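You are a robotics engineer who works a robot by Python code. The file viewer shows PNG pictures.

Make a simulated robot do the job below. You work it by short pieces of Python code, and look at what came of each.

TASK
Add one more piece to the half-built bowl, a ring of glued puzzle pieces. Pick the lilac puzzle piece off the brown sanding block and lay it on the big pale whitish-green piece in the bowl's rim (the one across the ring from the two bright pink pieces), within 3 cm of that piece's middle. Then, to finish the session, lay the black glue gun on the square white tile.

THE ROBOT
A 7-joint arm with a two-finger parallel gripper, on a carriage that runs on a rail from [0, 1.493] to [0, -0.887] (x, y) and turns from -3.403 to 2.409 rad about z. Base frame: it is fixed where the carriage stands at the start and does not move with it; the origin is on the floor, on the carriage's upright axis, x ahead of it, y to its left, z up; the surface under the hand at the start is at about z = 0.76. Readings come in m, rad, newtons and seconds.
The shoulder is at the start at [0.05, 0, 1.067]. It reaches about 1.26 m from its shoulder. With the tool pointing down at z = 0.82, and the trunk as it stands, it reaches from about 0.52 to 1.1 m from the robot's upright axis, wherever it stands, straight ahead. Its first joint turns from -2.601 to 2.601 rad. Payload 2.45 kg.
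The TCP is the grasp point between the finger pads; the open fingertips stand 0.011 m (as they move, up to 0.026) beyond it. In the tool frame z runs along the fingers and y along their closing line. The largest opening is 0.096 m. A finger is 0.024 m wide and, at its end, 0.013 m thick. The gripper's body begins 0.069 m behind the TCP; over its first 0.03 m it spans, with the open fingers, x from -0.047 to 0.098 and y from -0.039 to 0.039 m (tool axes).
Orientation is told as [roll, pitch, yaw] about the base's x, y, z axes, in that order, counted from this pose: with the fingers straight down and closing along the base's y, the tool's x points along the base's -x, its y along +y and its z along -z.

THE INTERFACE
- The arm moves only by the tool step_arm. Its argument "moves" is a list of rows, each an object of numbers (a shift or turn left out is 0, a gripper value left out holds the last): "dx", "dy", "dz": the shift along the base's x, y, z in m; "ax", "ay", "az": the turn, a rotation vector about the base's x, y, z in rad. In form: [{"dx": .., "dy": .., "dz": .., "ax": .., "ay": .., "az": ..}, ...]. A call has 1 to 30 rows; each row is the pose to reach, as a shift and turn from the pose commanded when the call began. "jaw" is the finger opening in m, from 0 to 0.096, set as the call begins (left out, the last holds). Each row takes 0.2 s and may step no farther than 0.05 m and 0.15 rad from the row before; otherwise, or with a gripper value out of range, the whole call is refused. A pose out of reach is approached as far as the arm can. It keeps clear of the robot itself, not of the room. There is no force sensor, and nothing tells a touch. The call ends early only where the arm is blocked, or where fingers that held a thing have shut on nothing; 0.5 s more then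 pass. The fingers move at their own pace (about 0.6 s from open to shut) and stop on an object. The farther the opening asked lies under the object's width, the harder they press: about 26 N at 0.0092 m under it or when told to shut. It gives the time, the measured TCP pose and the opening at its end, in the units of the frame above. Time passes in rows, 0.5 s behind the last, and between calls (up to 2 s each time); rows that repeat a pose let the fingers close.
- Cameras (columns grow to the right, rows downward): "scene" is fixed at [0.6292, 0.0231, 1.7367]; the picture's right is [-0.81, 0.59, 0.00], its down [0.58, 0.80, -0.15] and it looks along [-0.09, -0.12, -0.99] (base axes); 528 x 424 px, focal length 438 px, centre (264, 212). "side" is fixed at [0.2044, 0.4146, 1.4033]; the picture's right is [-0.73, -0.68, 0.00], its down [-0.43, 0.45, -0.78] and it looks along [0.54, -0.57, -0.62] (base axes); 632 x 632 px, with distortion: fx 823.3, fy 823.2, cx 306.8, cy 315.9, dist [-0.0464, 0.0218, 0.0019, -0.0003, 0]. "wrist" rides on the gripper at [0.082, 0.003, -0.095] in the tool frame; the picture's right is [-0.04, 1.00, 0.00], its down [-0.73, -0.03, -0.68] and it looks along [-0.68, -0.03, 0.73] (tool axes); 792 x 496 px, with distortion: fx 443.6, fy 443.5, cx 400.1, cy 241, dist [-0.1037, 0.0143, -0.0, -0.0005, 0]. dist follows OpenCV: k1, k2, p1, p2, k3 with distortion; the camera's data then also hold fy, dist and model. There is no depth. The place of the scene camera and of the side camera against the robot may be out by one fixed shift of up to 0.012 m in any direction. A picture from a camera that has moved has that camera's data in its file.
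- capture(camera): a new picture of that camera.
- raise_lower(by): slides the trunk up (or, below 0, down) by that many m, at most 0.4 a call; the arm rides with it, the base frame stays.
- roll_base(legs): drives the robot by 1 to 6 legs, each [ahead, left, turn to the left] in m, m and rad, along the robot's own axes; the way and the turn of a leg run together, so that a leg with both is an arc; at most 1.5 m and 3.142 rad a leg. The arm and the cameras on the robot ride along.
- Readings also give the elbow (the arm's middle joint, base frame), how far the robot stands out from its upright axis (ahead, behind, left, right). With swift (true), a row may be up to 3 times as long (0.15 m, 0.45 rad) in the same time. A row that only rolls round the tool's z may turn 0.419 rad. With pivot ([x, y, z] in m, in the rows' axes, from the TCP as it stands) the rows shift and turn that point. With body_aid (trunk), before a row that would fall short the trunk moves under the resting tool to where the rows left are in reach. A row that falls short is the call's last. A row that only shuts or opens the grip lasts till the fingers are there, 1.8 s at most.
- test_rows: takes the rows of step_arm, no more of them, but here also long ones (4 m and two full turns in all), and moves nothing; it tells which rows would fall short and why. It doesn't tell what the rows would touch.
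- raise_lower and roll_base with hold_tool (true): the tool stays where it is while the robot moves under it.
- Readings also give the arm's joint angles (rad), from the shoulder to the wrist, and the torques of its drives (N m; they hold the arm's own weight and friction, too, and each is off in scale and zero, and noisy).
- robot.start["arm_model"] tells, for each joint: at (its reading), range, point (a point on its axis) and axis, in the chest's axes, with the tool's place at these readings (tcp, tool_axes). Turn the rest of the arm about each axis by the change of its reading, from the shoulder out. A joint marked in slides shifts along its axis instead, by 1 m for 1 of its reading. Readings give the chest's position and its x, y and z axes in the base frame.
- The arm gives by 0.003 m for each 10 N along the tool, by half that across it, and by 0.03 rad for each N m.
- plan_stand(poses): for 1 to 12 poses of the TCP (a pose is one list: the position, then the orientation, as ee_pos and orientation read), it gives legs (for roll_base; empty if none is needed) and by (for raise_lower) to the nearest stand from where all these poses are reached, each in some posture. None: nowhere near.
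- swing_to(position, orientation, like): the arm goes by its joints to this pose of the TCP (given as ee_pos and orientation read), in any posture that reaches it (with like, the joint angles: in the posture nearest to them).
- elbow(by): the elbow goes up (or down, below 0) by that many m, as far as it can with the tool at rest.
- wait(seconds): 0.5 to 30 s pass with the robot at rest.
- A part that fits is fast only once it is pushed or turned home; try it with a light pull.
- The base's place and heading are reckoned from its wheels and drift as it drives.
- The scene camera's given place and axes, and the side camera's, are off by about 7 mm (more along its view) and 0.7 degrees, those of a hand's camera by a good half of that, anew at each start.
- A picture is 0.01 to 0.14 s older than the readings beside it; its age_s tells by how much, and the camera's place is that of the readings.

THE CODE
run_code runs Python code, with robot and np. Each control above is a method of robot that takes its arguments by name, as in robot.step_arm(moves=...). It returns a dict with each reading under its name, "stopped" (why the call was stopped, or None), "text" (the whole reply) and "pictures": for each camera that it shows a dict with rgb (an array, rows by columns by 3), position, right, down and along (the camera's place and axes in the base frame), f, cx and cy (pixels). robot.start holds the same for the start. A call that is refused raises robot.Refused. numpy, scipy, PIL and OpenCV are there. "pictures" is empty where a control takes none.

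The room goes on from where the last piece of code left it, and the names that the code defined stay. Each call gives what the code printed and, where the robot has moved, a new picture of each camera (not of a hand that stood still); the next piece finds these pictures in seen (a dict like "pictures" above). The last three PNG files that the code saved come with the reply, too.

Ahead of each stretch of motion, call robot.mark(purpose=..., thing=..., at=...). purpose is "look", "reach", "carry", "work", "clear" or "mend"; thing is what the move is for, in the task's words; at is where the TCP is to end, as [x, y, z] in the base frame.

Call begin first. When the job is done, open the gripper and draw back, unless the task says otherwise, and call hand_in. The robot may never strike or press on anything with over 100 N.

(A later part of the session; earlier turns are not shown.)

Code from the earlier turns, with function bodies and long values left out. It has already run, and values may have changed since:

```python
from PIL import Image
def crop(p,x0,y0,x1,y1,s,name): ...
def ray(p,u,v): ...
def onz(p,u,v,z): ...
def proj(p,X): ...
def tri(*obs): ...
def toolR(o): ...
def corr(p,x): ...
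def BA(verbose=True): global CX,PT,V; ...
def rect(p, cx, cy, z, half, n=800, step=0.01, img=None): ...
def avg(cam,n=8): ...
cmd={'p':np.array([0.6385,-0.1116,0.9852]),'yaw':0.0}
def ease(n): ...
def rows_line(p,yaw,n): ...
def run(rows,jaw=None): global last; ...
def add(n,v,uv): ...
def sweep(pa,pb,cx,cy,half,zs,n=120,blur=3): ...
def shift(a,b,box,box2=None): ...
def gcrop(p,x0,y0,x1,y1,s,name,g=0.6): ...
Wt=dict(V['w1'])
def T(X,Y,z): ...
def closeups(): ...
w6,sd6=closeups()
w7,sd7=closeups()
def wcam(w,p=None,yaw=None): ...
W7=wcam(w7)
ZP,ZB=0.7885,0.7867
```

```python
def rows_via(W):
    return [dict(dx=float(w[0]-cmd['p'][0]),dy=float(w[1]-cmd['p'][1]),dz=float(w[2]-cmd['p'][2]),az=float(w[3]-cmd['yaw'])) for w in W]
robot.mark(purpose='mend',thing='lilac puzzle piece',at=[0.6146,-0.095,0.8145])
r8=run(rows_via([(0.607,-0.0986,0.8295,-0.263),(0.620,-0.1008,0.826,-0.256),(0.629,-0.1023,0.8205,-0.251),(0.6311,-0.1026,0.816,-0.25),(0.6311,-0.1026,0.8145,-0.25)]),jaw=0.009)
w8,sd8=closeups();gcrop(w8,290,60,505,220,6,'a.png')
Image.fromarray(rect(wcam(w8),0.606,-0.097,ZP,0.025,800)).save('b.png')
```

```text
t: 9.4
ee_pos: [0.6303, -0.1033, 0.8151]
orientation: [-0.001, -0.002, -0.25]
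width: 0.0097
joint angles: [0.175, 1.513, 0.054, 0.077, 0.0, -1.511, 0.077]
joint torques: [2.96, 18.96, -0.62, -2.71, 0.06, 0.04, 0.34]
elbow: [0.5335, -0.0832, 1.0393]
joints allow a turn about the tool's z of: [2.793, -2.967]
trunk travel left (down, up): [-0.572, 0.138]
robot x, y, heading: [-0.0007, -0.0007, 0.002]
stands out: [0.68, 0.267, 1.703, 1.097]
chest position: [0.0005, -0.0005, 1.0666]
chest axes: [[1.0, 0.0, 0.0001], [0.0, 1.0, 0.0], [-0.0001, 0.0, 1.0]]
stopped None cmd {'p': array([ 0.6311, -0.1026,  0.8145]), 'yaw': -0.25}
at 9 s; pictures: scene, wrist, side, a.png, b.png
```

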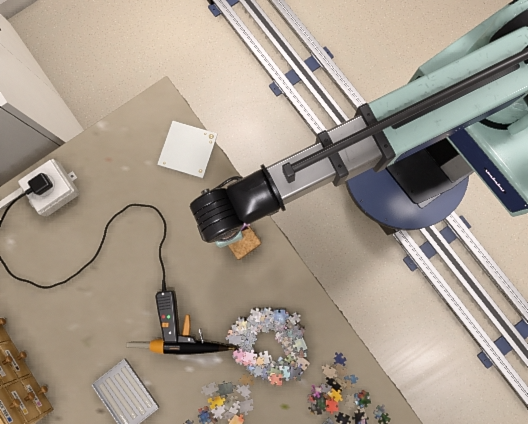

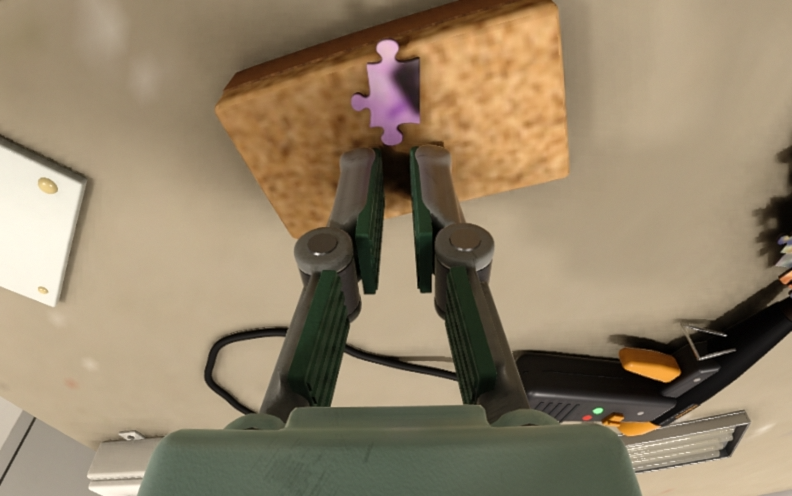

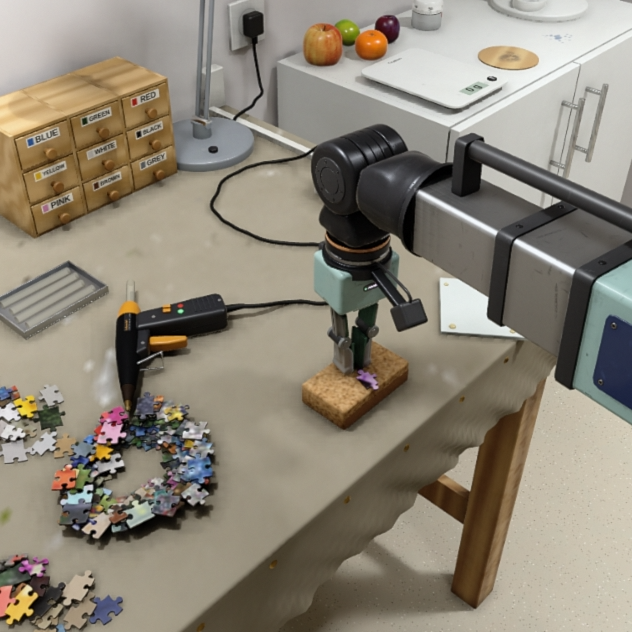

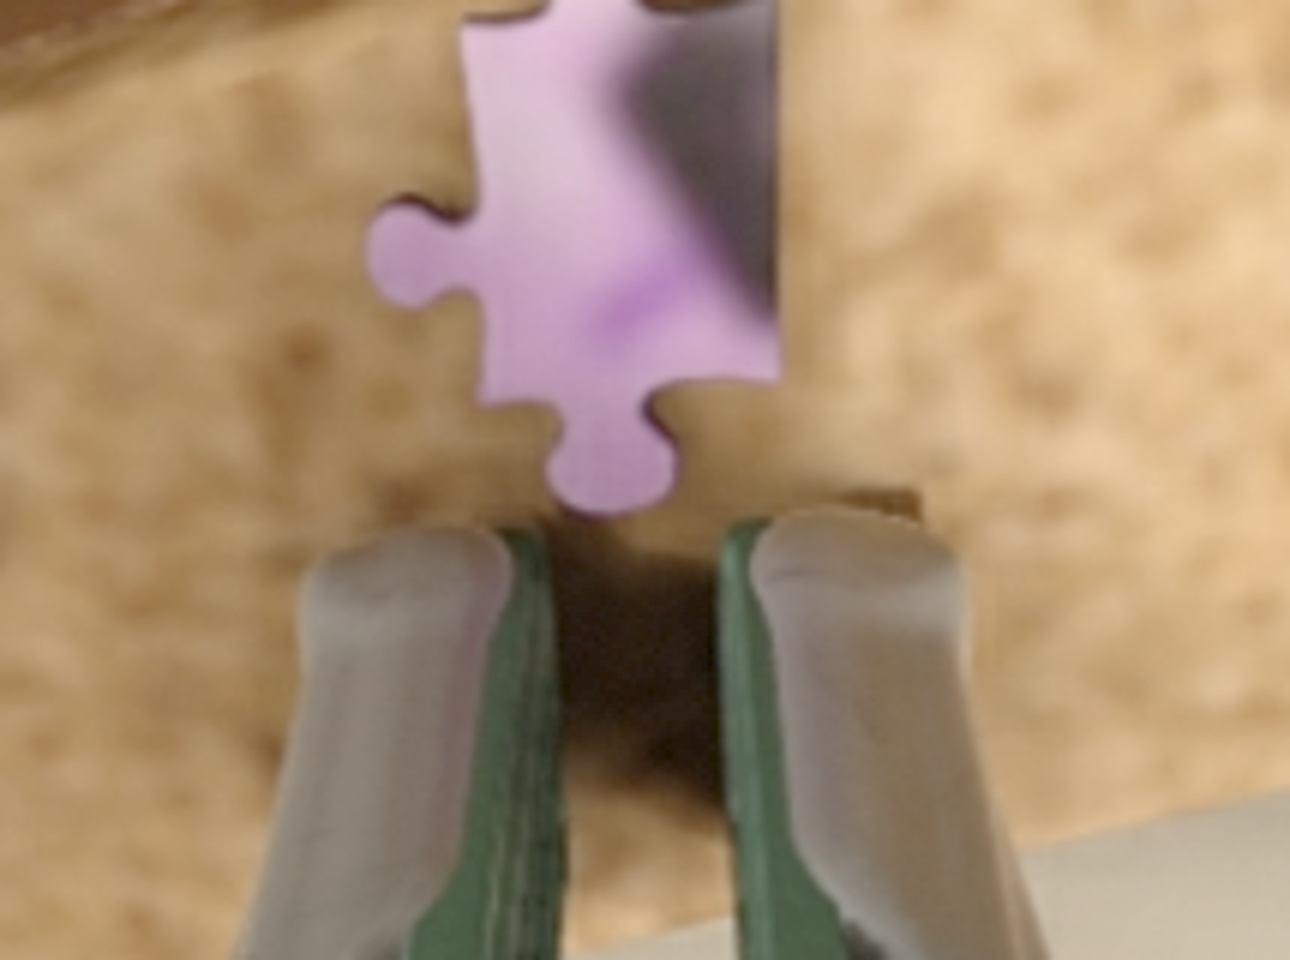

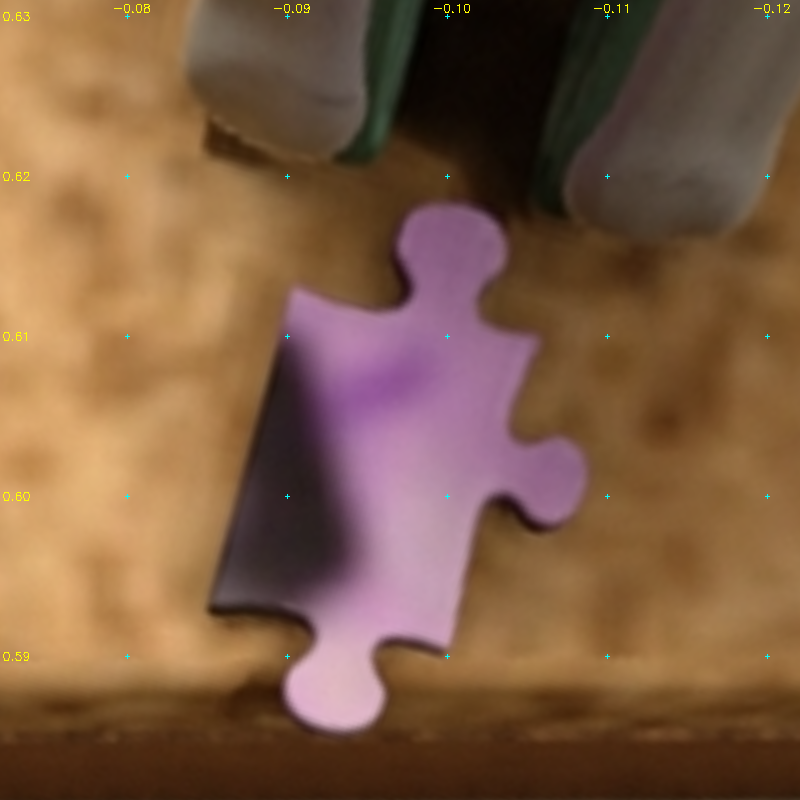

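```python
def pushpose(s):
    c=np.array([0.6018,-0.0962])+s*np.array([-0.0086,0.0008]);y=-0.25+0.27*s
    return (c[0]+0.0218*np.cos(y),c[1]+0.0218*np.sin(y),0.8145,y)
r9=run(rows_via([(0.629,-0.1029,0.8145,-0.25),(0.6258,-0.1023,0.8145,-0.25),pushpose(0),pushpose(0.28)]))
w9,sd9=closeups();gcrop(w9,290,30,505,190,6,'a.png')
Image.fromarray(rect(wcam(w9),0.6,-0.097,ZP,0.025,800)).save('b.png')
```

```text
t: 10.6
ee_pos: [0.6228, -0.1008, 0.8162]
orientation: [0.0, -0.004, -0.179]
width: 0.0097
joint angles: [0.175, 1.511, 0.049, 0.072, 0.0, -1.51, 0.003]
joint torques: [2.64, 18.63, -0.95, -2.46, 0.12, -0.19, 0.34]
elbow: [0.5246, -0.0814, 1.0386]
joints allow a turn about the tool's z of: [2.967, -2.967]
trunk travel left (down, up): [-0.572, 0.138]
robot x, y, heading: [-0.0007, -0.0007, 0.002]
stands out: [0.671, 0.267, 1.703, 1.097]
chest position: [0.0005, -0.0005, 1.0665]
chest axes: [[1.0, 0.0, 0.0002], [0.0, 1.0, 0.0], [-0.0002, 0.0, 1.0]]
stopped None cmd {'p': array([ 0.6209, -0.0998,  0.8145]), 'yaw': -0.1744}
at 11 s; pictures: scene, wrist, side, a.png, b.png
```

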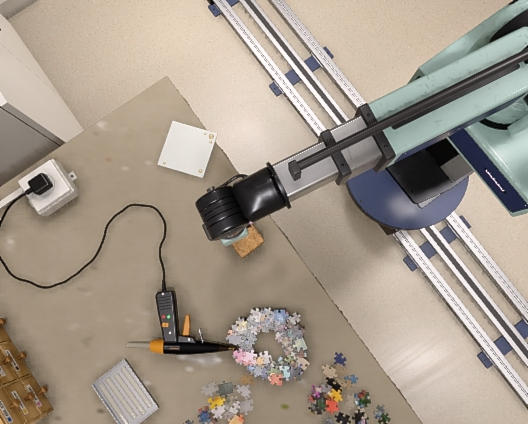

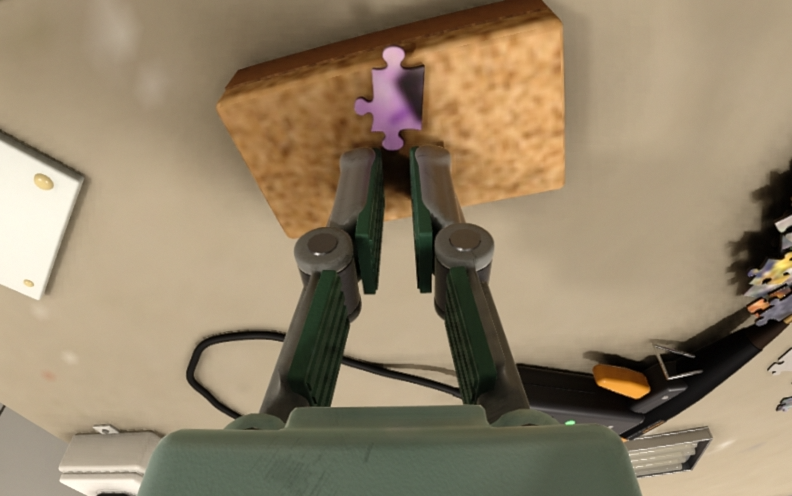

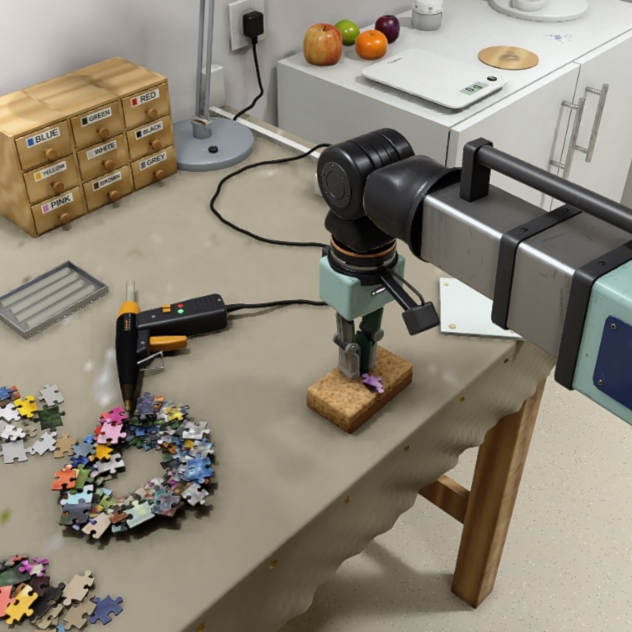

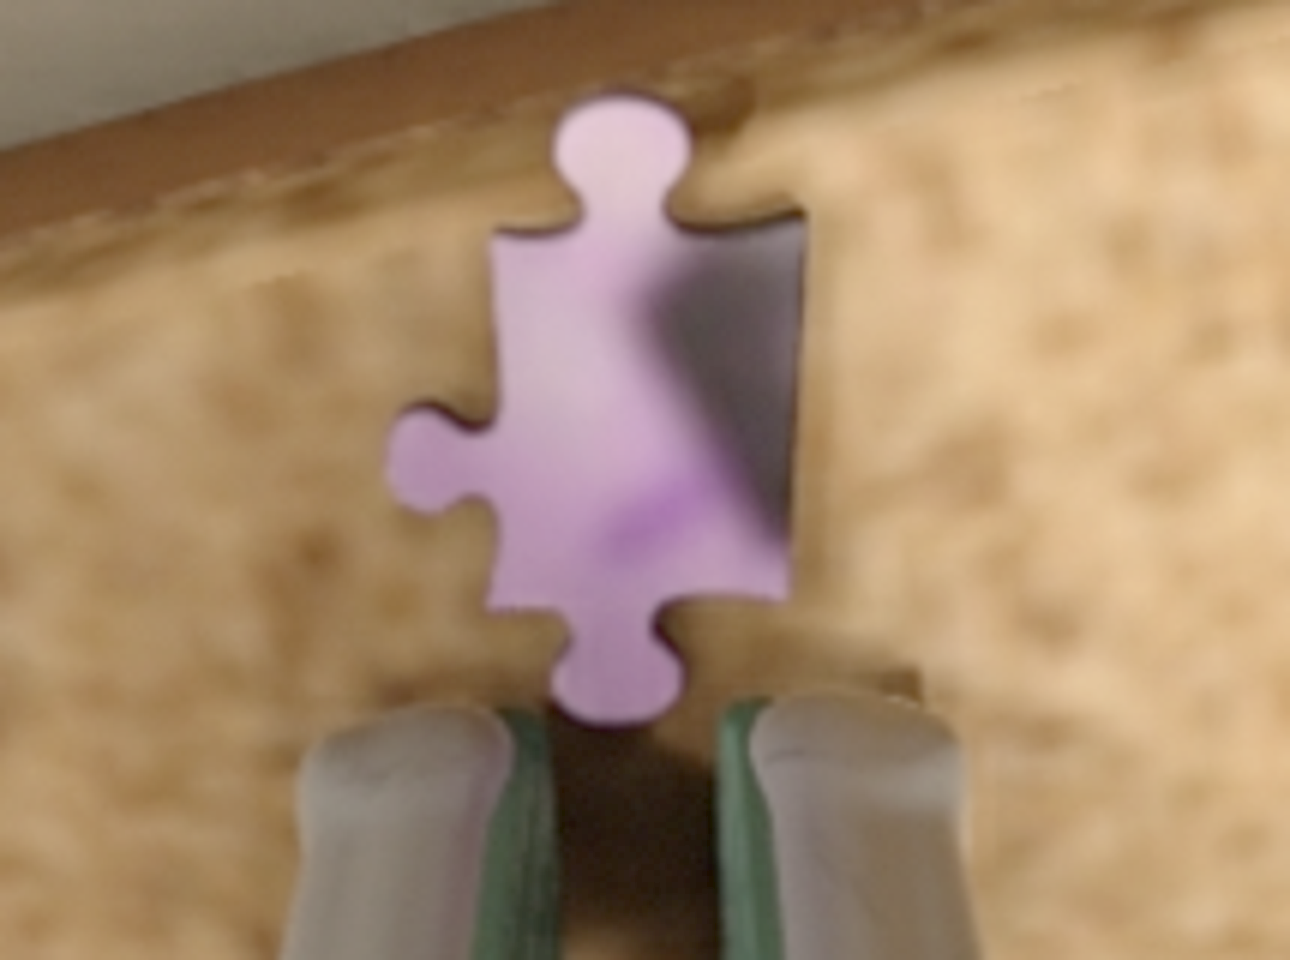

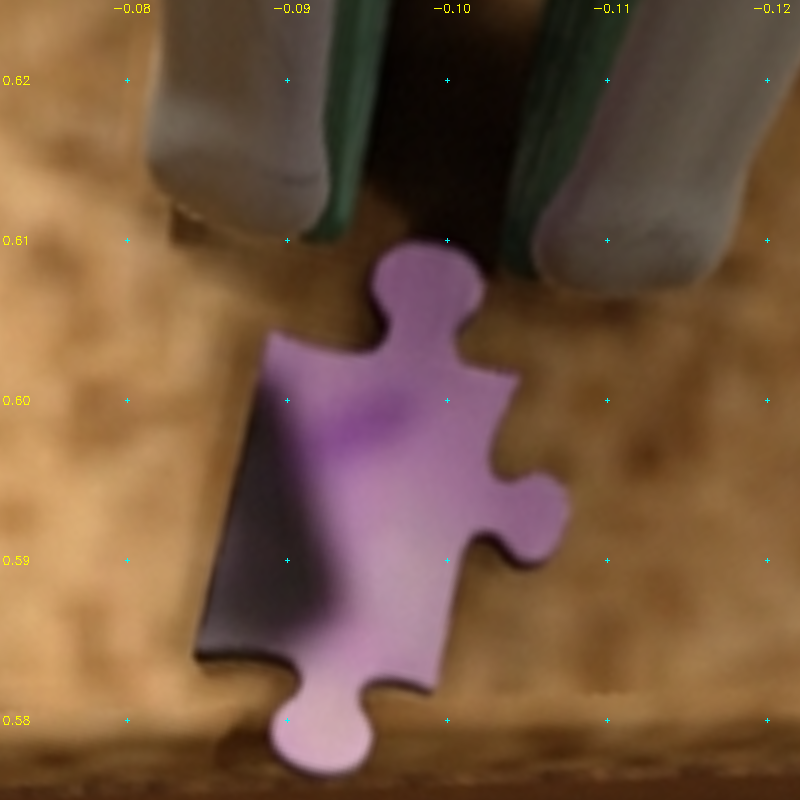

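```python
ZH=0.8155
def pushpose(s):
    c=np.array([0.594,-0.0956])+s*np.array([-0.0086,0.0008]);y=-0.19+0.23*s
    return (c[0]+0.0218*np.cos(y),c[1]+0.0218*np.sin(y)-0.0008*(1-s),ZH,y)
print(pushpose(0),pushpose(0.28),pushpose(1))
robot.mark(purpose='mend',thing='lilac puzzle piece',at=[float(v) for v in pushpose(1)[:3]])
r10=run(rows_via([(0.6209,-0.1001,ZH,-0.178),(0.6185,-0.1005,ZH,-0.185),pushpose(0),pushpose(0.28)]))
w10,sd10=closeups();gcrop(w10,290,30,505,190,6,'a.png')
Image.fromarray(rect(wcam(w10),0.593,-0.097,ZP,0.025,800)).save('b.png')
print('block',shift(sd9,sd10,(298,385,338,430)))
```

```text
(np.float64(0.6154076923255565), np.float64(-0.10051712391048771), 0.8155, -0.19) (np.float64(0.613220274506801), np.float64(-0.09868288664328301), 0.8155, -0.1256) (np.float64(0.6071825623252093), np.float64(-0.09392823251473138), 0.8155, 0.04000000000000001)
t: 11.9
ee_pos: [0.6142, -0.0992, 0.8166]
orientation: [-0.002, -0.001, -0.124]
width: 0.0097
joint angles: [0.175, 1.511, 0.045, 0.068, 0.0, -1.51, -0.049]
joint torques: [3.62, 19.61, -0.9, -2.53, 0.11, -0.14, 0.31]
elbow: [0.5188, -0.0803, 1.0399]
joints allow a turn about the tool's z of: [2.967, -2.967]
trunk travel left (down, up): [-0.572, 0.138]
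robot x, y, heading: [-0.0007, -0.0007, 0.002]
stands out: [0.662, 0.267, 1.703, 1.097]
chest position: [0.0006, -0.0005, 1.0665]
chest axes: [[1.0, 0.0, 0.0], [0.0, 1.0, 0.0], [0.0, 0.0, 1.0]]
stopped None cmd {'p': array([ 0.6132, -0.0987,  0.8155]), 'yaw': -0.1256}
block (array([0.3685, 0.1867], dtype=float32), 0.991)
at 12 s; pictures: scene, wrist, side, a.png, b.png
```

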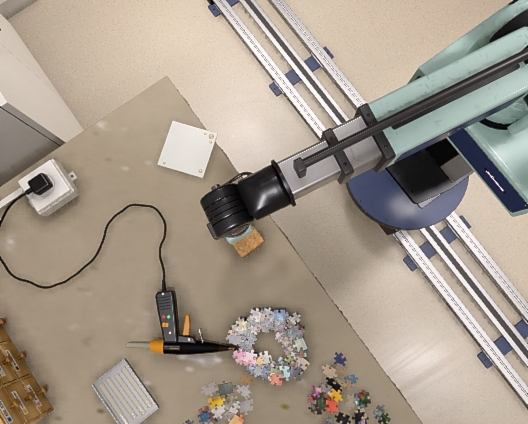

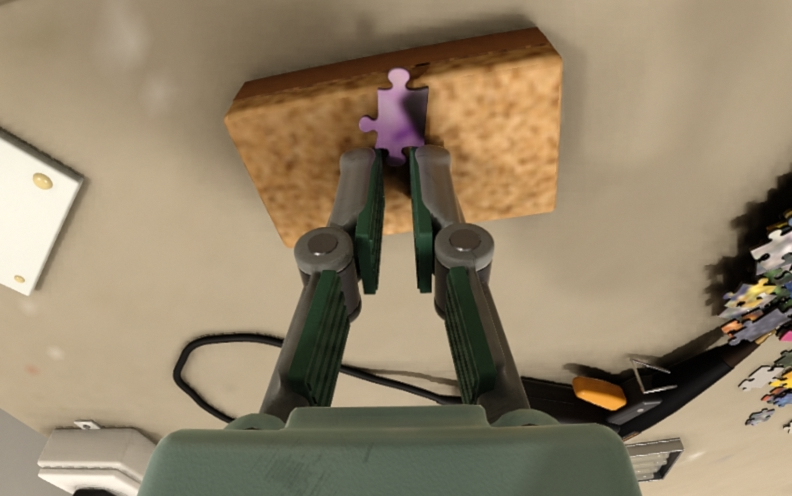

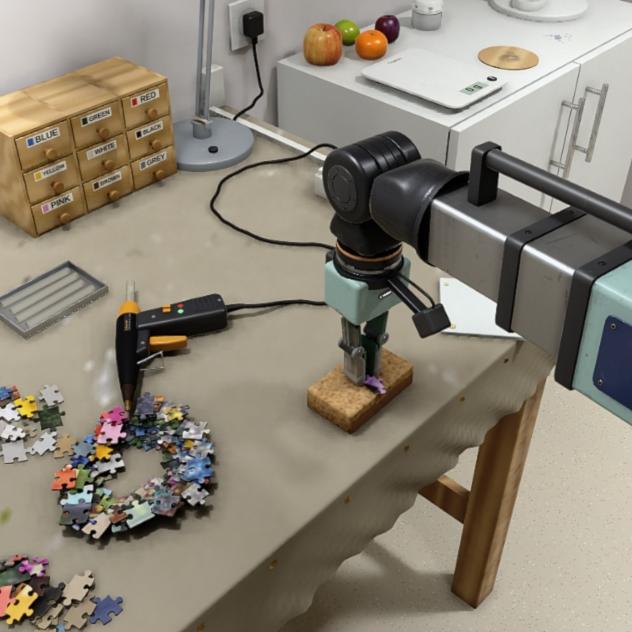

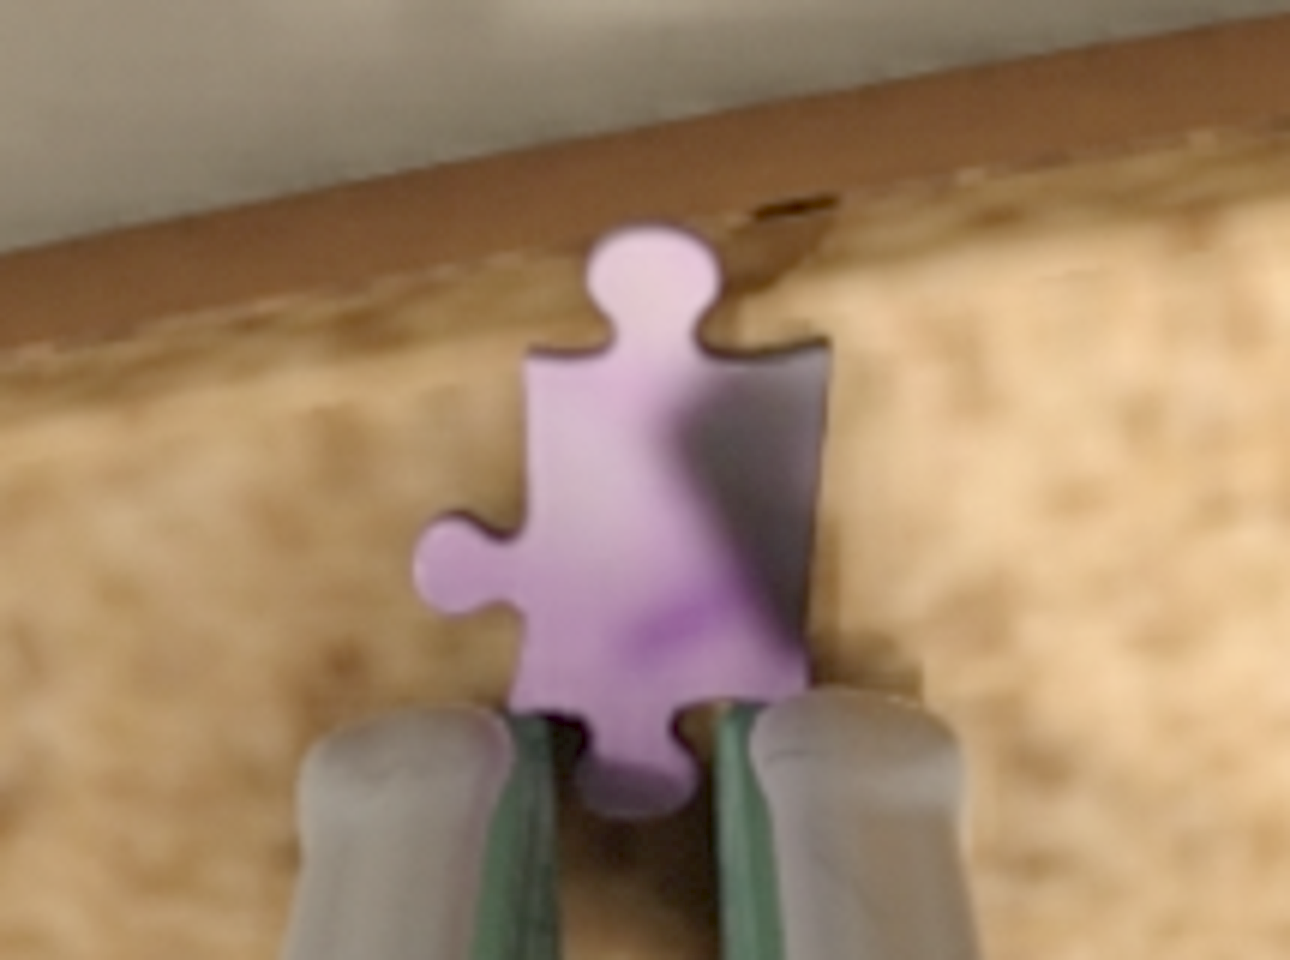

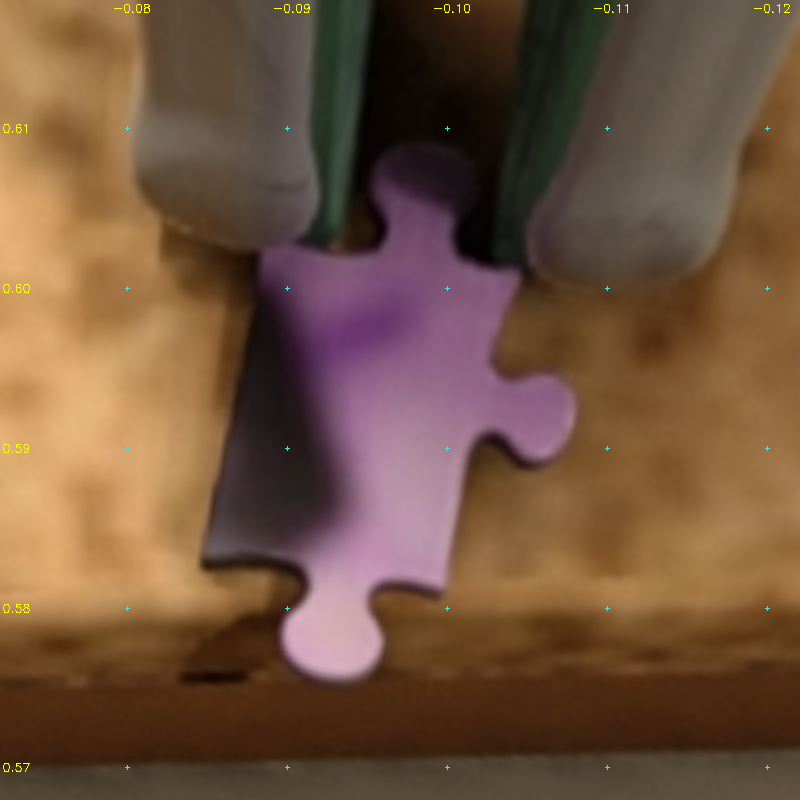

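```python
r11=run(rows_line([0.6066,-0.0938,ZH],0.07,4))
w11,sd11=closeups();gcrop(w11,290,30,505,190,6,'a.png')
Image.fromarray(rect(wcam(w11),0.587,-0.095,ZP,0.025,800)).save('b.png')
gcrop(sd11,340,360,415,410,16,'c.png')
print('block',shift(sd10,sd11,(298,385,338,430)))
```

```text
t: 13.2
ee_pos: [0.6064, -0.0935, 0.8158]
orientation: [0.002, -0.002, 0.073]
width: 0.0097
joint angles: [0.168, 1.511, 0.042, 0.065, 0.0, -1.51, -0.239]
joint torques: [3.04, 20.38, -0.68, -2.55, 0.14, 0.02, 0.32]
elbow: [0.5076, -0.0775, 1.038]
joints allow a turn about the tool's z of: [3.142, -2.618]
trunk travel left (down, up): [-0.572, 0.138]
robot x, y, heading: [-0.0007, -0.0007, 0.002]
stands out: [0.655, 0.267, 1.703, 1.097]
chest position: [0.0005, -0.0005, 1.0665]
chest axes: [[1.0, 0.0, 0.0001], [0.0, 1.0, 0.0], [-0.0001, 0.0, 1.0]]
stopped None cmd {'p': array([ 0.6066, -0.0938,  0.8155]), 'yaw': 0.07}
block (array([0.1585, 0.1417], dtype=float32), 0.991)
at 13 s; pictures: scene, wrist, side, a.png, b.png, c.png
```

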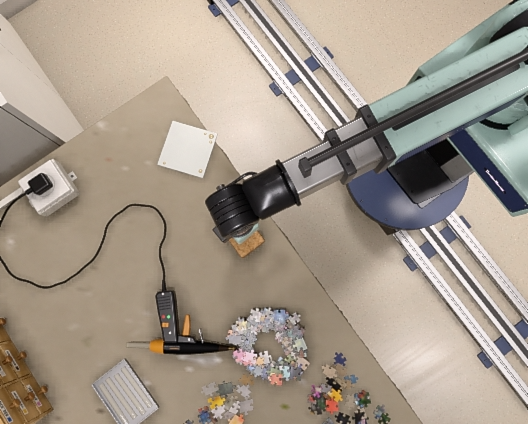

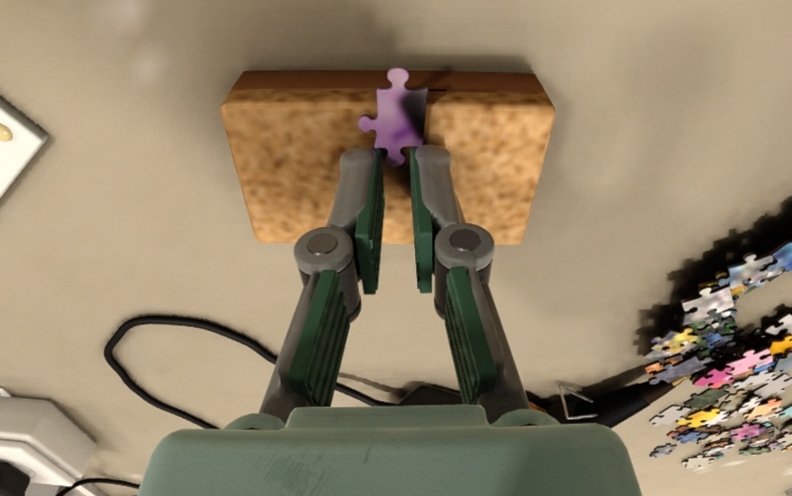

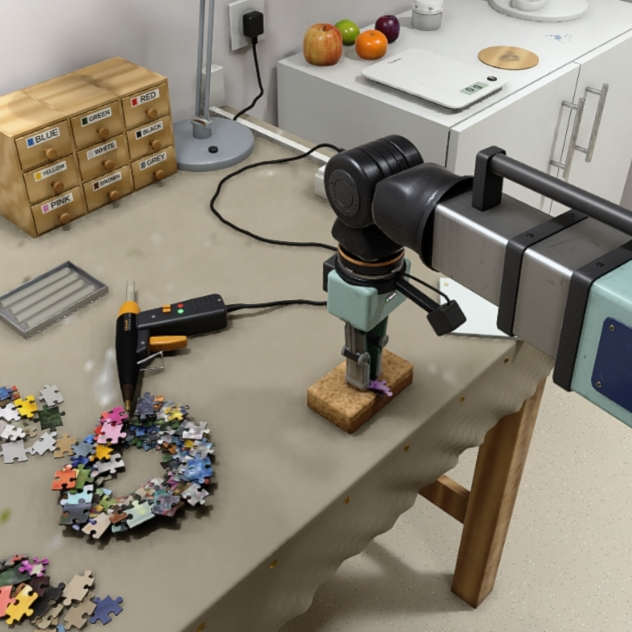

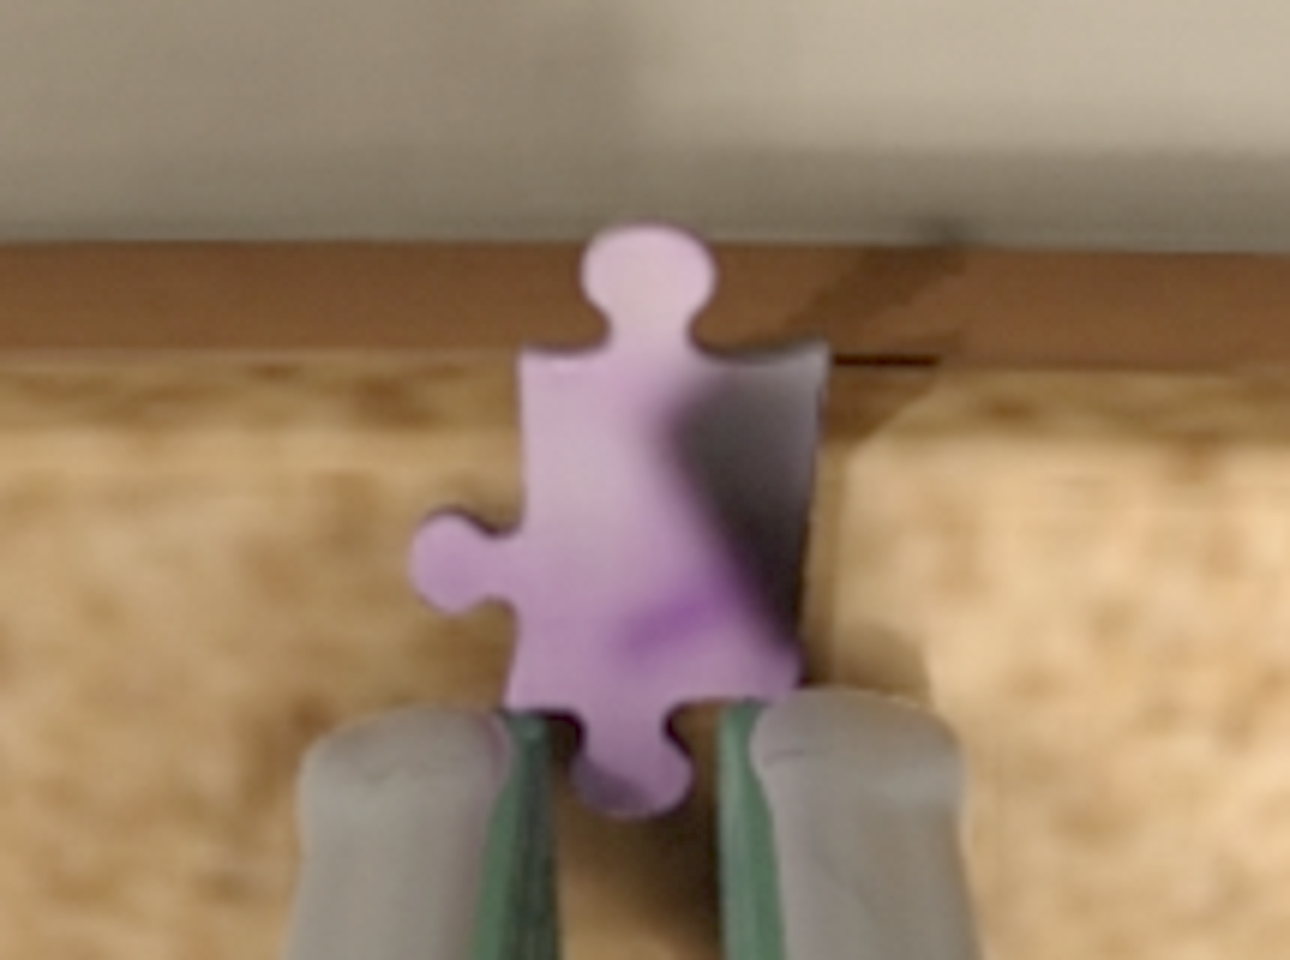

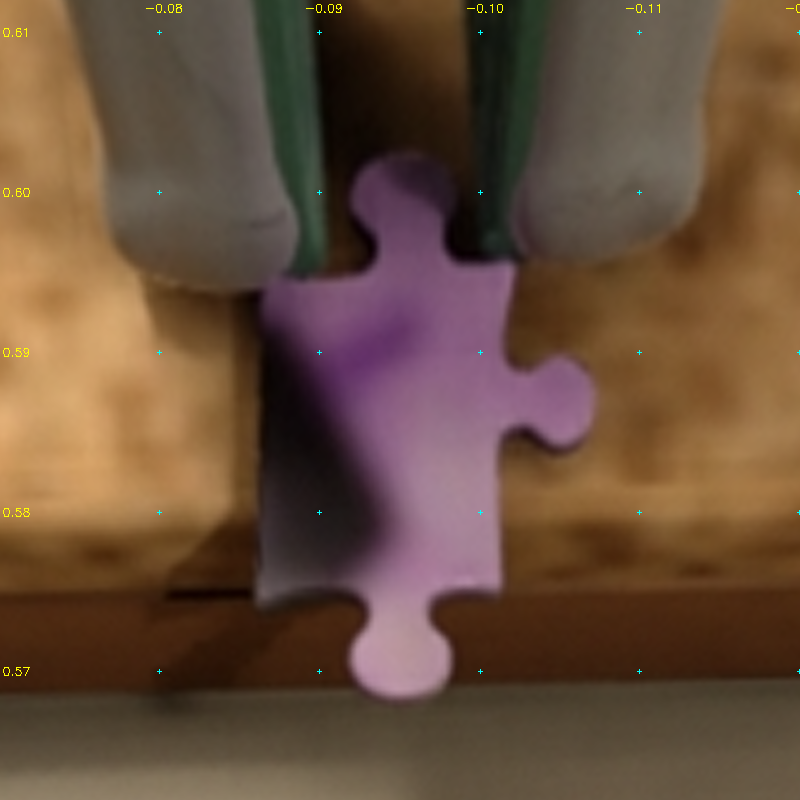

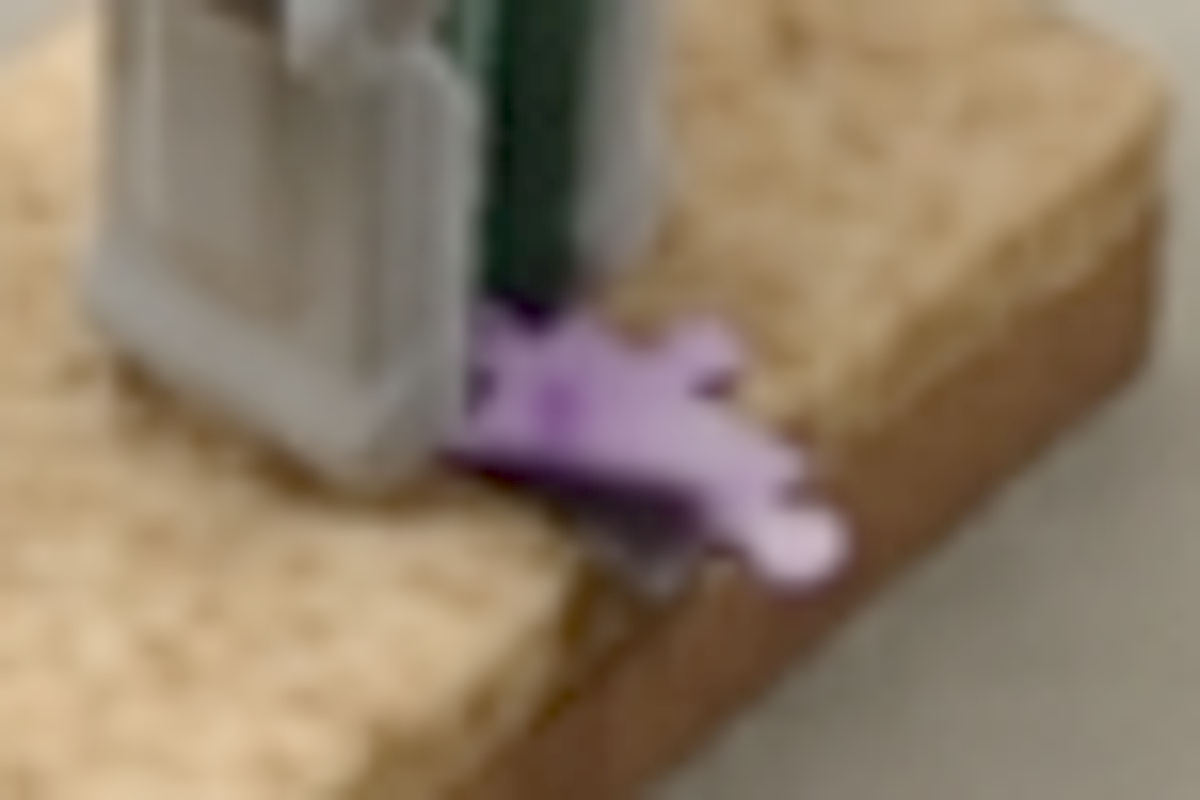

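```python
robot.mark(purpose='reach',thing='lilac puzzle piece',at=[0.5675,-0.0931,0.8122])
r12=run(rows_via([(0.6088,-0.0937,0.8175,0.07),(0.606,-0.0936,0.8225,0.06),(0.592,-0.0934,0.8245,0.04),(0.575,-0.0932,0.8235,0.015),(0.5655,-0.0931,0.819,0.0),(0.565,-0.0931,0.8135,0.0),(0.5675,-0.0931,0.8122,0.0)]),jaw=0.024)
w12,sd12=closeups();gcrop(w12,290,125,505,275,6,'a.png')
Image.fromarray(rect(wcam(w12),0.578,-0.095,ZP,0.025,800)).save('b.png')
gcrop(sd12,350,365,425,415,16,'c.png')
print('block',shift(sd11,sd12,(298,385,338,430)))
```

```text
t: 15.1
ee_pos: [0.567, -0.0932, 0.8127]
orientation: [0.001, -0.003, 0.001]
width: 0.0237
joint angles: [0.18, 1.499, 0.023, 0.045, 0.0, -1.496, -0.178]
joint torques: [3.33, 19.09, -0.89, -2.51, 0.03, -0.07, 0.38]
elbow: [0.4666, -0.0783, 1.038]
joints allow a turn about the tool's z of: [3.142, -2.793]
trunk travel left (down, up): [-0.572, 0.138]
robot x, y, heading: [-0.0007, -0.0007, 0.002]
stands out: [0.614, 0.267, 1.703, 1.097]
chest position: [0.0006, -0.0005, 1.0665]
chest axes: [[1.0, 0.0, 0.0], [0.0, 1.0, 0.0], [0.0, 0.0, 1.0]]
stopped None cmd {'p': array([ 0.5675, -0.0931,  0.8122]), 'yaw': 0.0}
block (array([0.1026, 0.0496], dtype=float32), 0.99)
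at 15 s; pictures: scene, wrist, side, a.png, b.png, c.png
```

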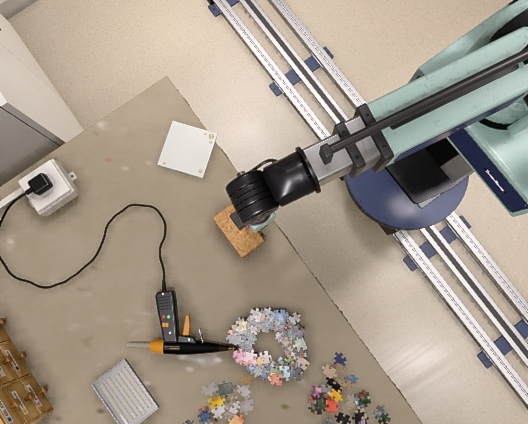

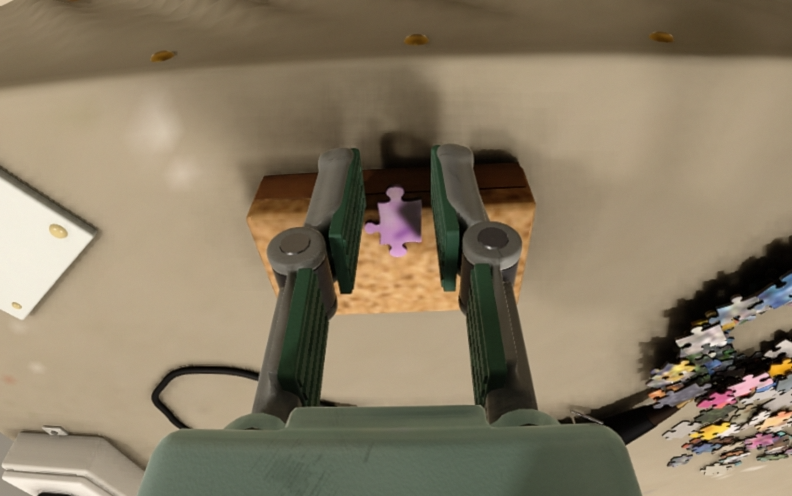

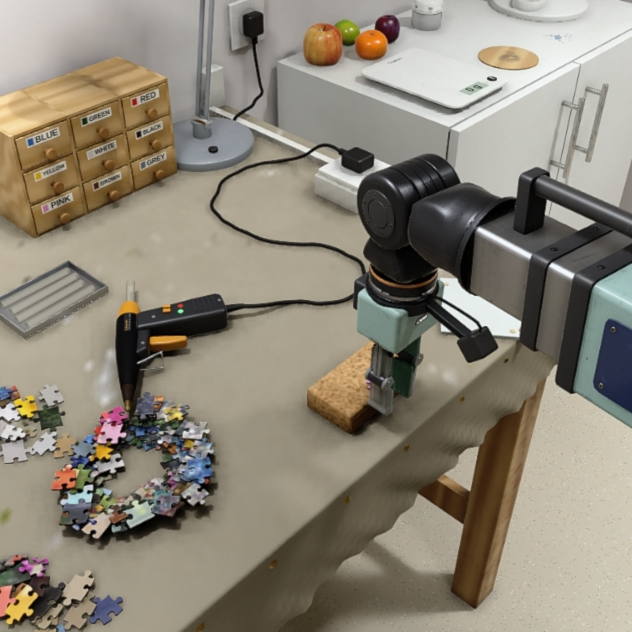

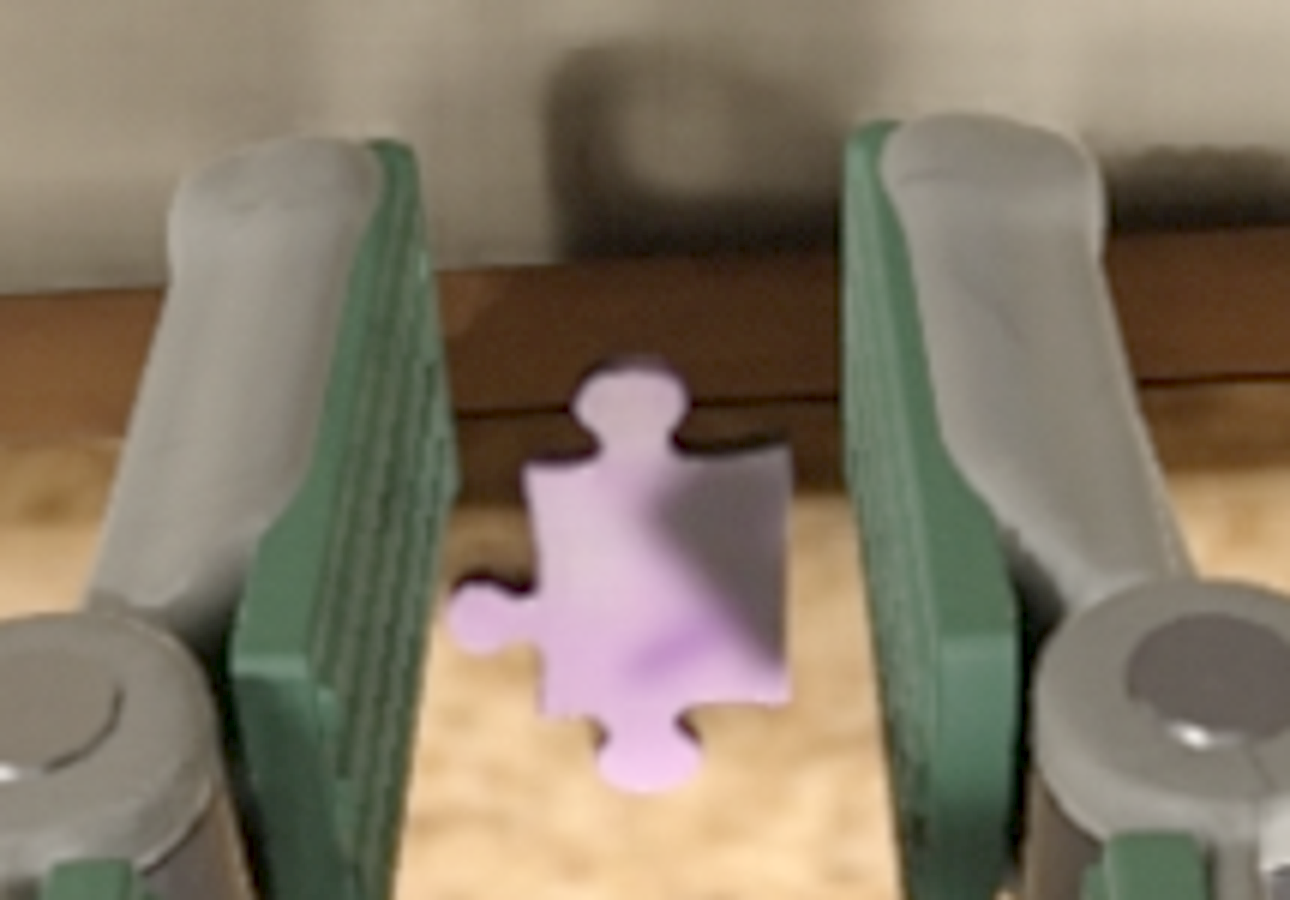

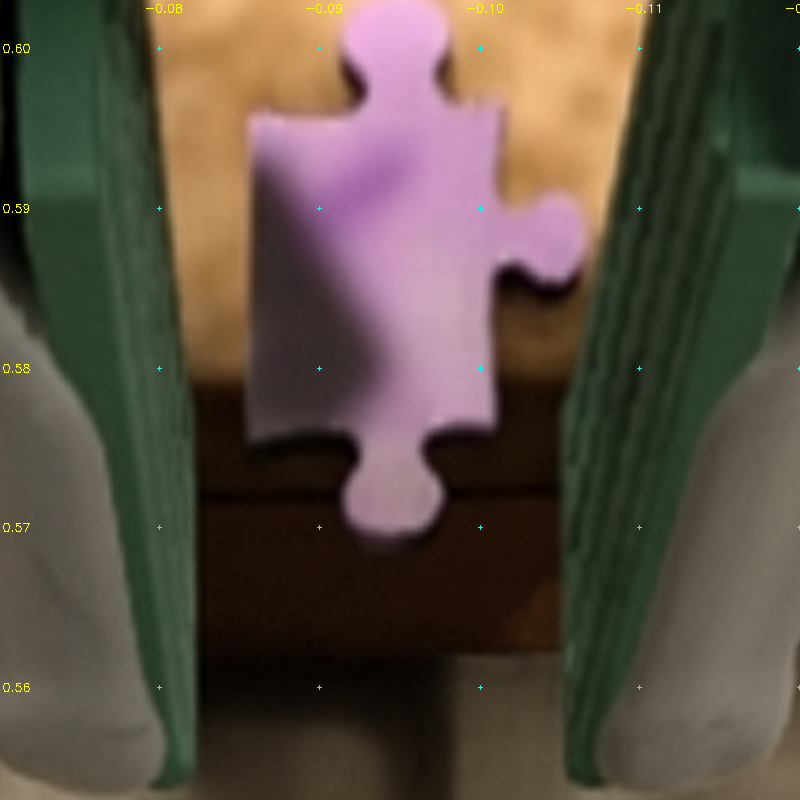

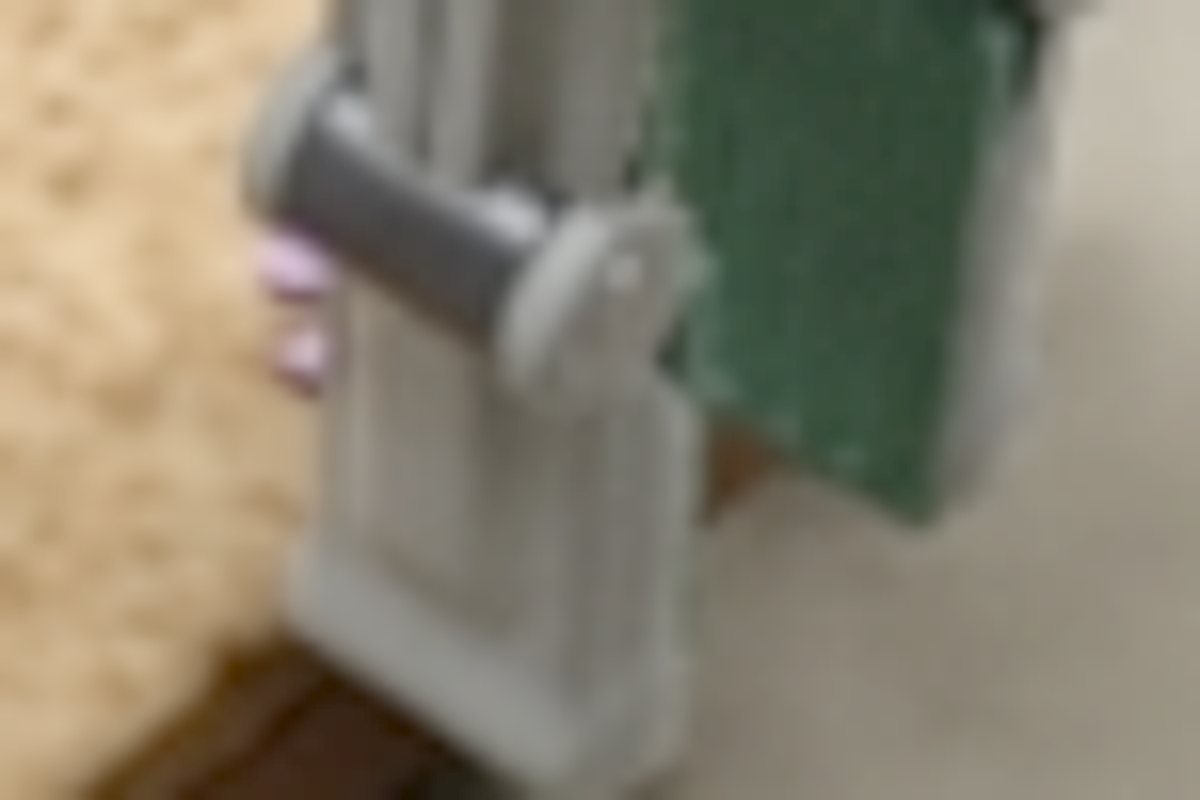

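```python
robot.mark(purpose='reach',thing='lilac puzzle piece',at=[0.5683,-0.0929,0.8114])
r13=run(rows_via([(0.5683,-0.0929,0.8114,0.0)]))
r13=run([dict(dz=0)],jaw=0.0122)
w13,sd13=closeups();gcrop(w13,290,125,505,275,6,'a.png')
print('block',shift(sd11,sd13,(298,385,338,430)))
```

```text
t: 15.5
ee_pos: [0.5683, -0.0927, 0.8106]
orientation: [0.001, -0.001, 0.001]
width: 0.0237
joint angles: [0.178, 1.497, 0.023, 0.045, 0.0, -1.496, -0.178]
joint torques: [2.63, 18.87, -0.68, -2.07, 0.14, 0.1, 0.41]
elbow: [0.4687, -0.0773, 1.0346]
joints allow a turn about the tool's z of: [3.142, -2.793]
trunk travel left (down, up): [-0.572, 0.138]
robot x, y, heading: [-0.0007, -0.0007, 0.002]
stands out: [0.615, 0.267, 1.703, 1.097]
chest position: [0.0006, -0.0005, 1.0665]
chest axes: [[1.0, 0.0, -0.0001], [0.0, 1.0, 0.0], [0.0001, 0.0, 1.0]]
stopped None cmd {'p': array([ 0.5683, -0.0929,  0.8114]), 'yaw': 0.0}
t: 16.0
ee_pos: [0.5693, -0.0929, 0.8098]
orientation: [0.001, -0.001, 0.001]
width: 0.0157
joint angles: [0.178, 1.497, 0.023, 0.045, 0.0, -1.496, -0.178]
joint torques: [2.82, 19.11, -1.28, -2.56, 0.12, 0.0, 0.36]
elbow: [0.4683, -0.0743, 1.0348]
joints allow a turn about the tool's z of: [3.142, -2.793]
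trunk travel left (down, up): [-0.572, 0.138]
robot x, y, heading: [-0.0007, -0.0007, 0.002]
stands out: [0.616, 0.267, 1.703, 1.097]
chest position: [0.0006, -0.0005, 1.0665]
chest axes: [[1.0, 0.0, 0.0], [0.0, 1.0, 0.0], [0.0, 0.0, 1.0]]
stopped None cmd {'p': array([ 0.5683, -0.0929,  0.8114]), 'yaw': 0.0}
block (array([-0.0704, -0.1549], dtype=float32), 0.99)
at 16 s; pictures: scene, wrist, side, a.png
```

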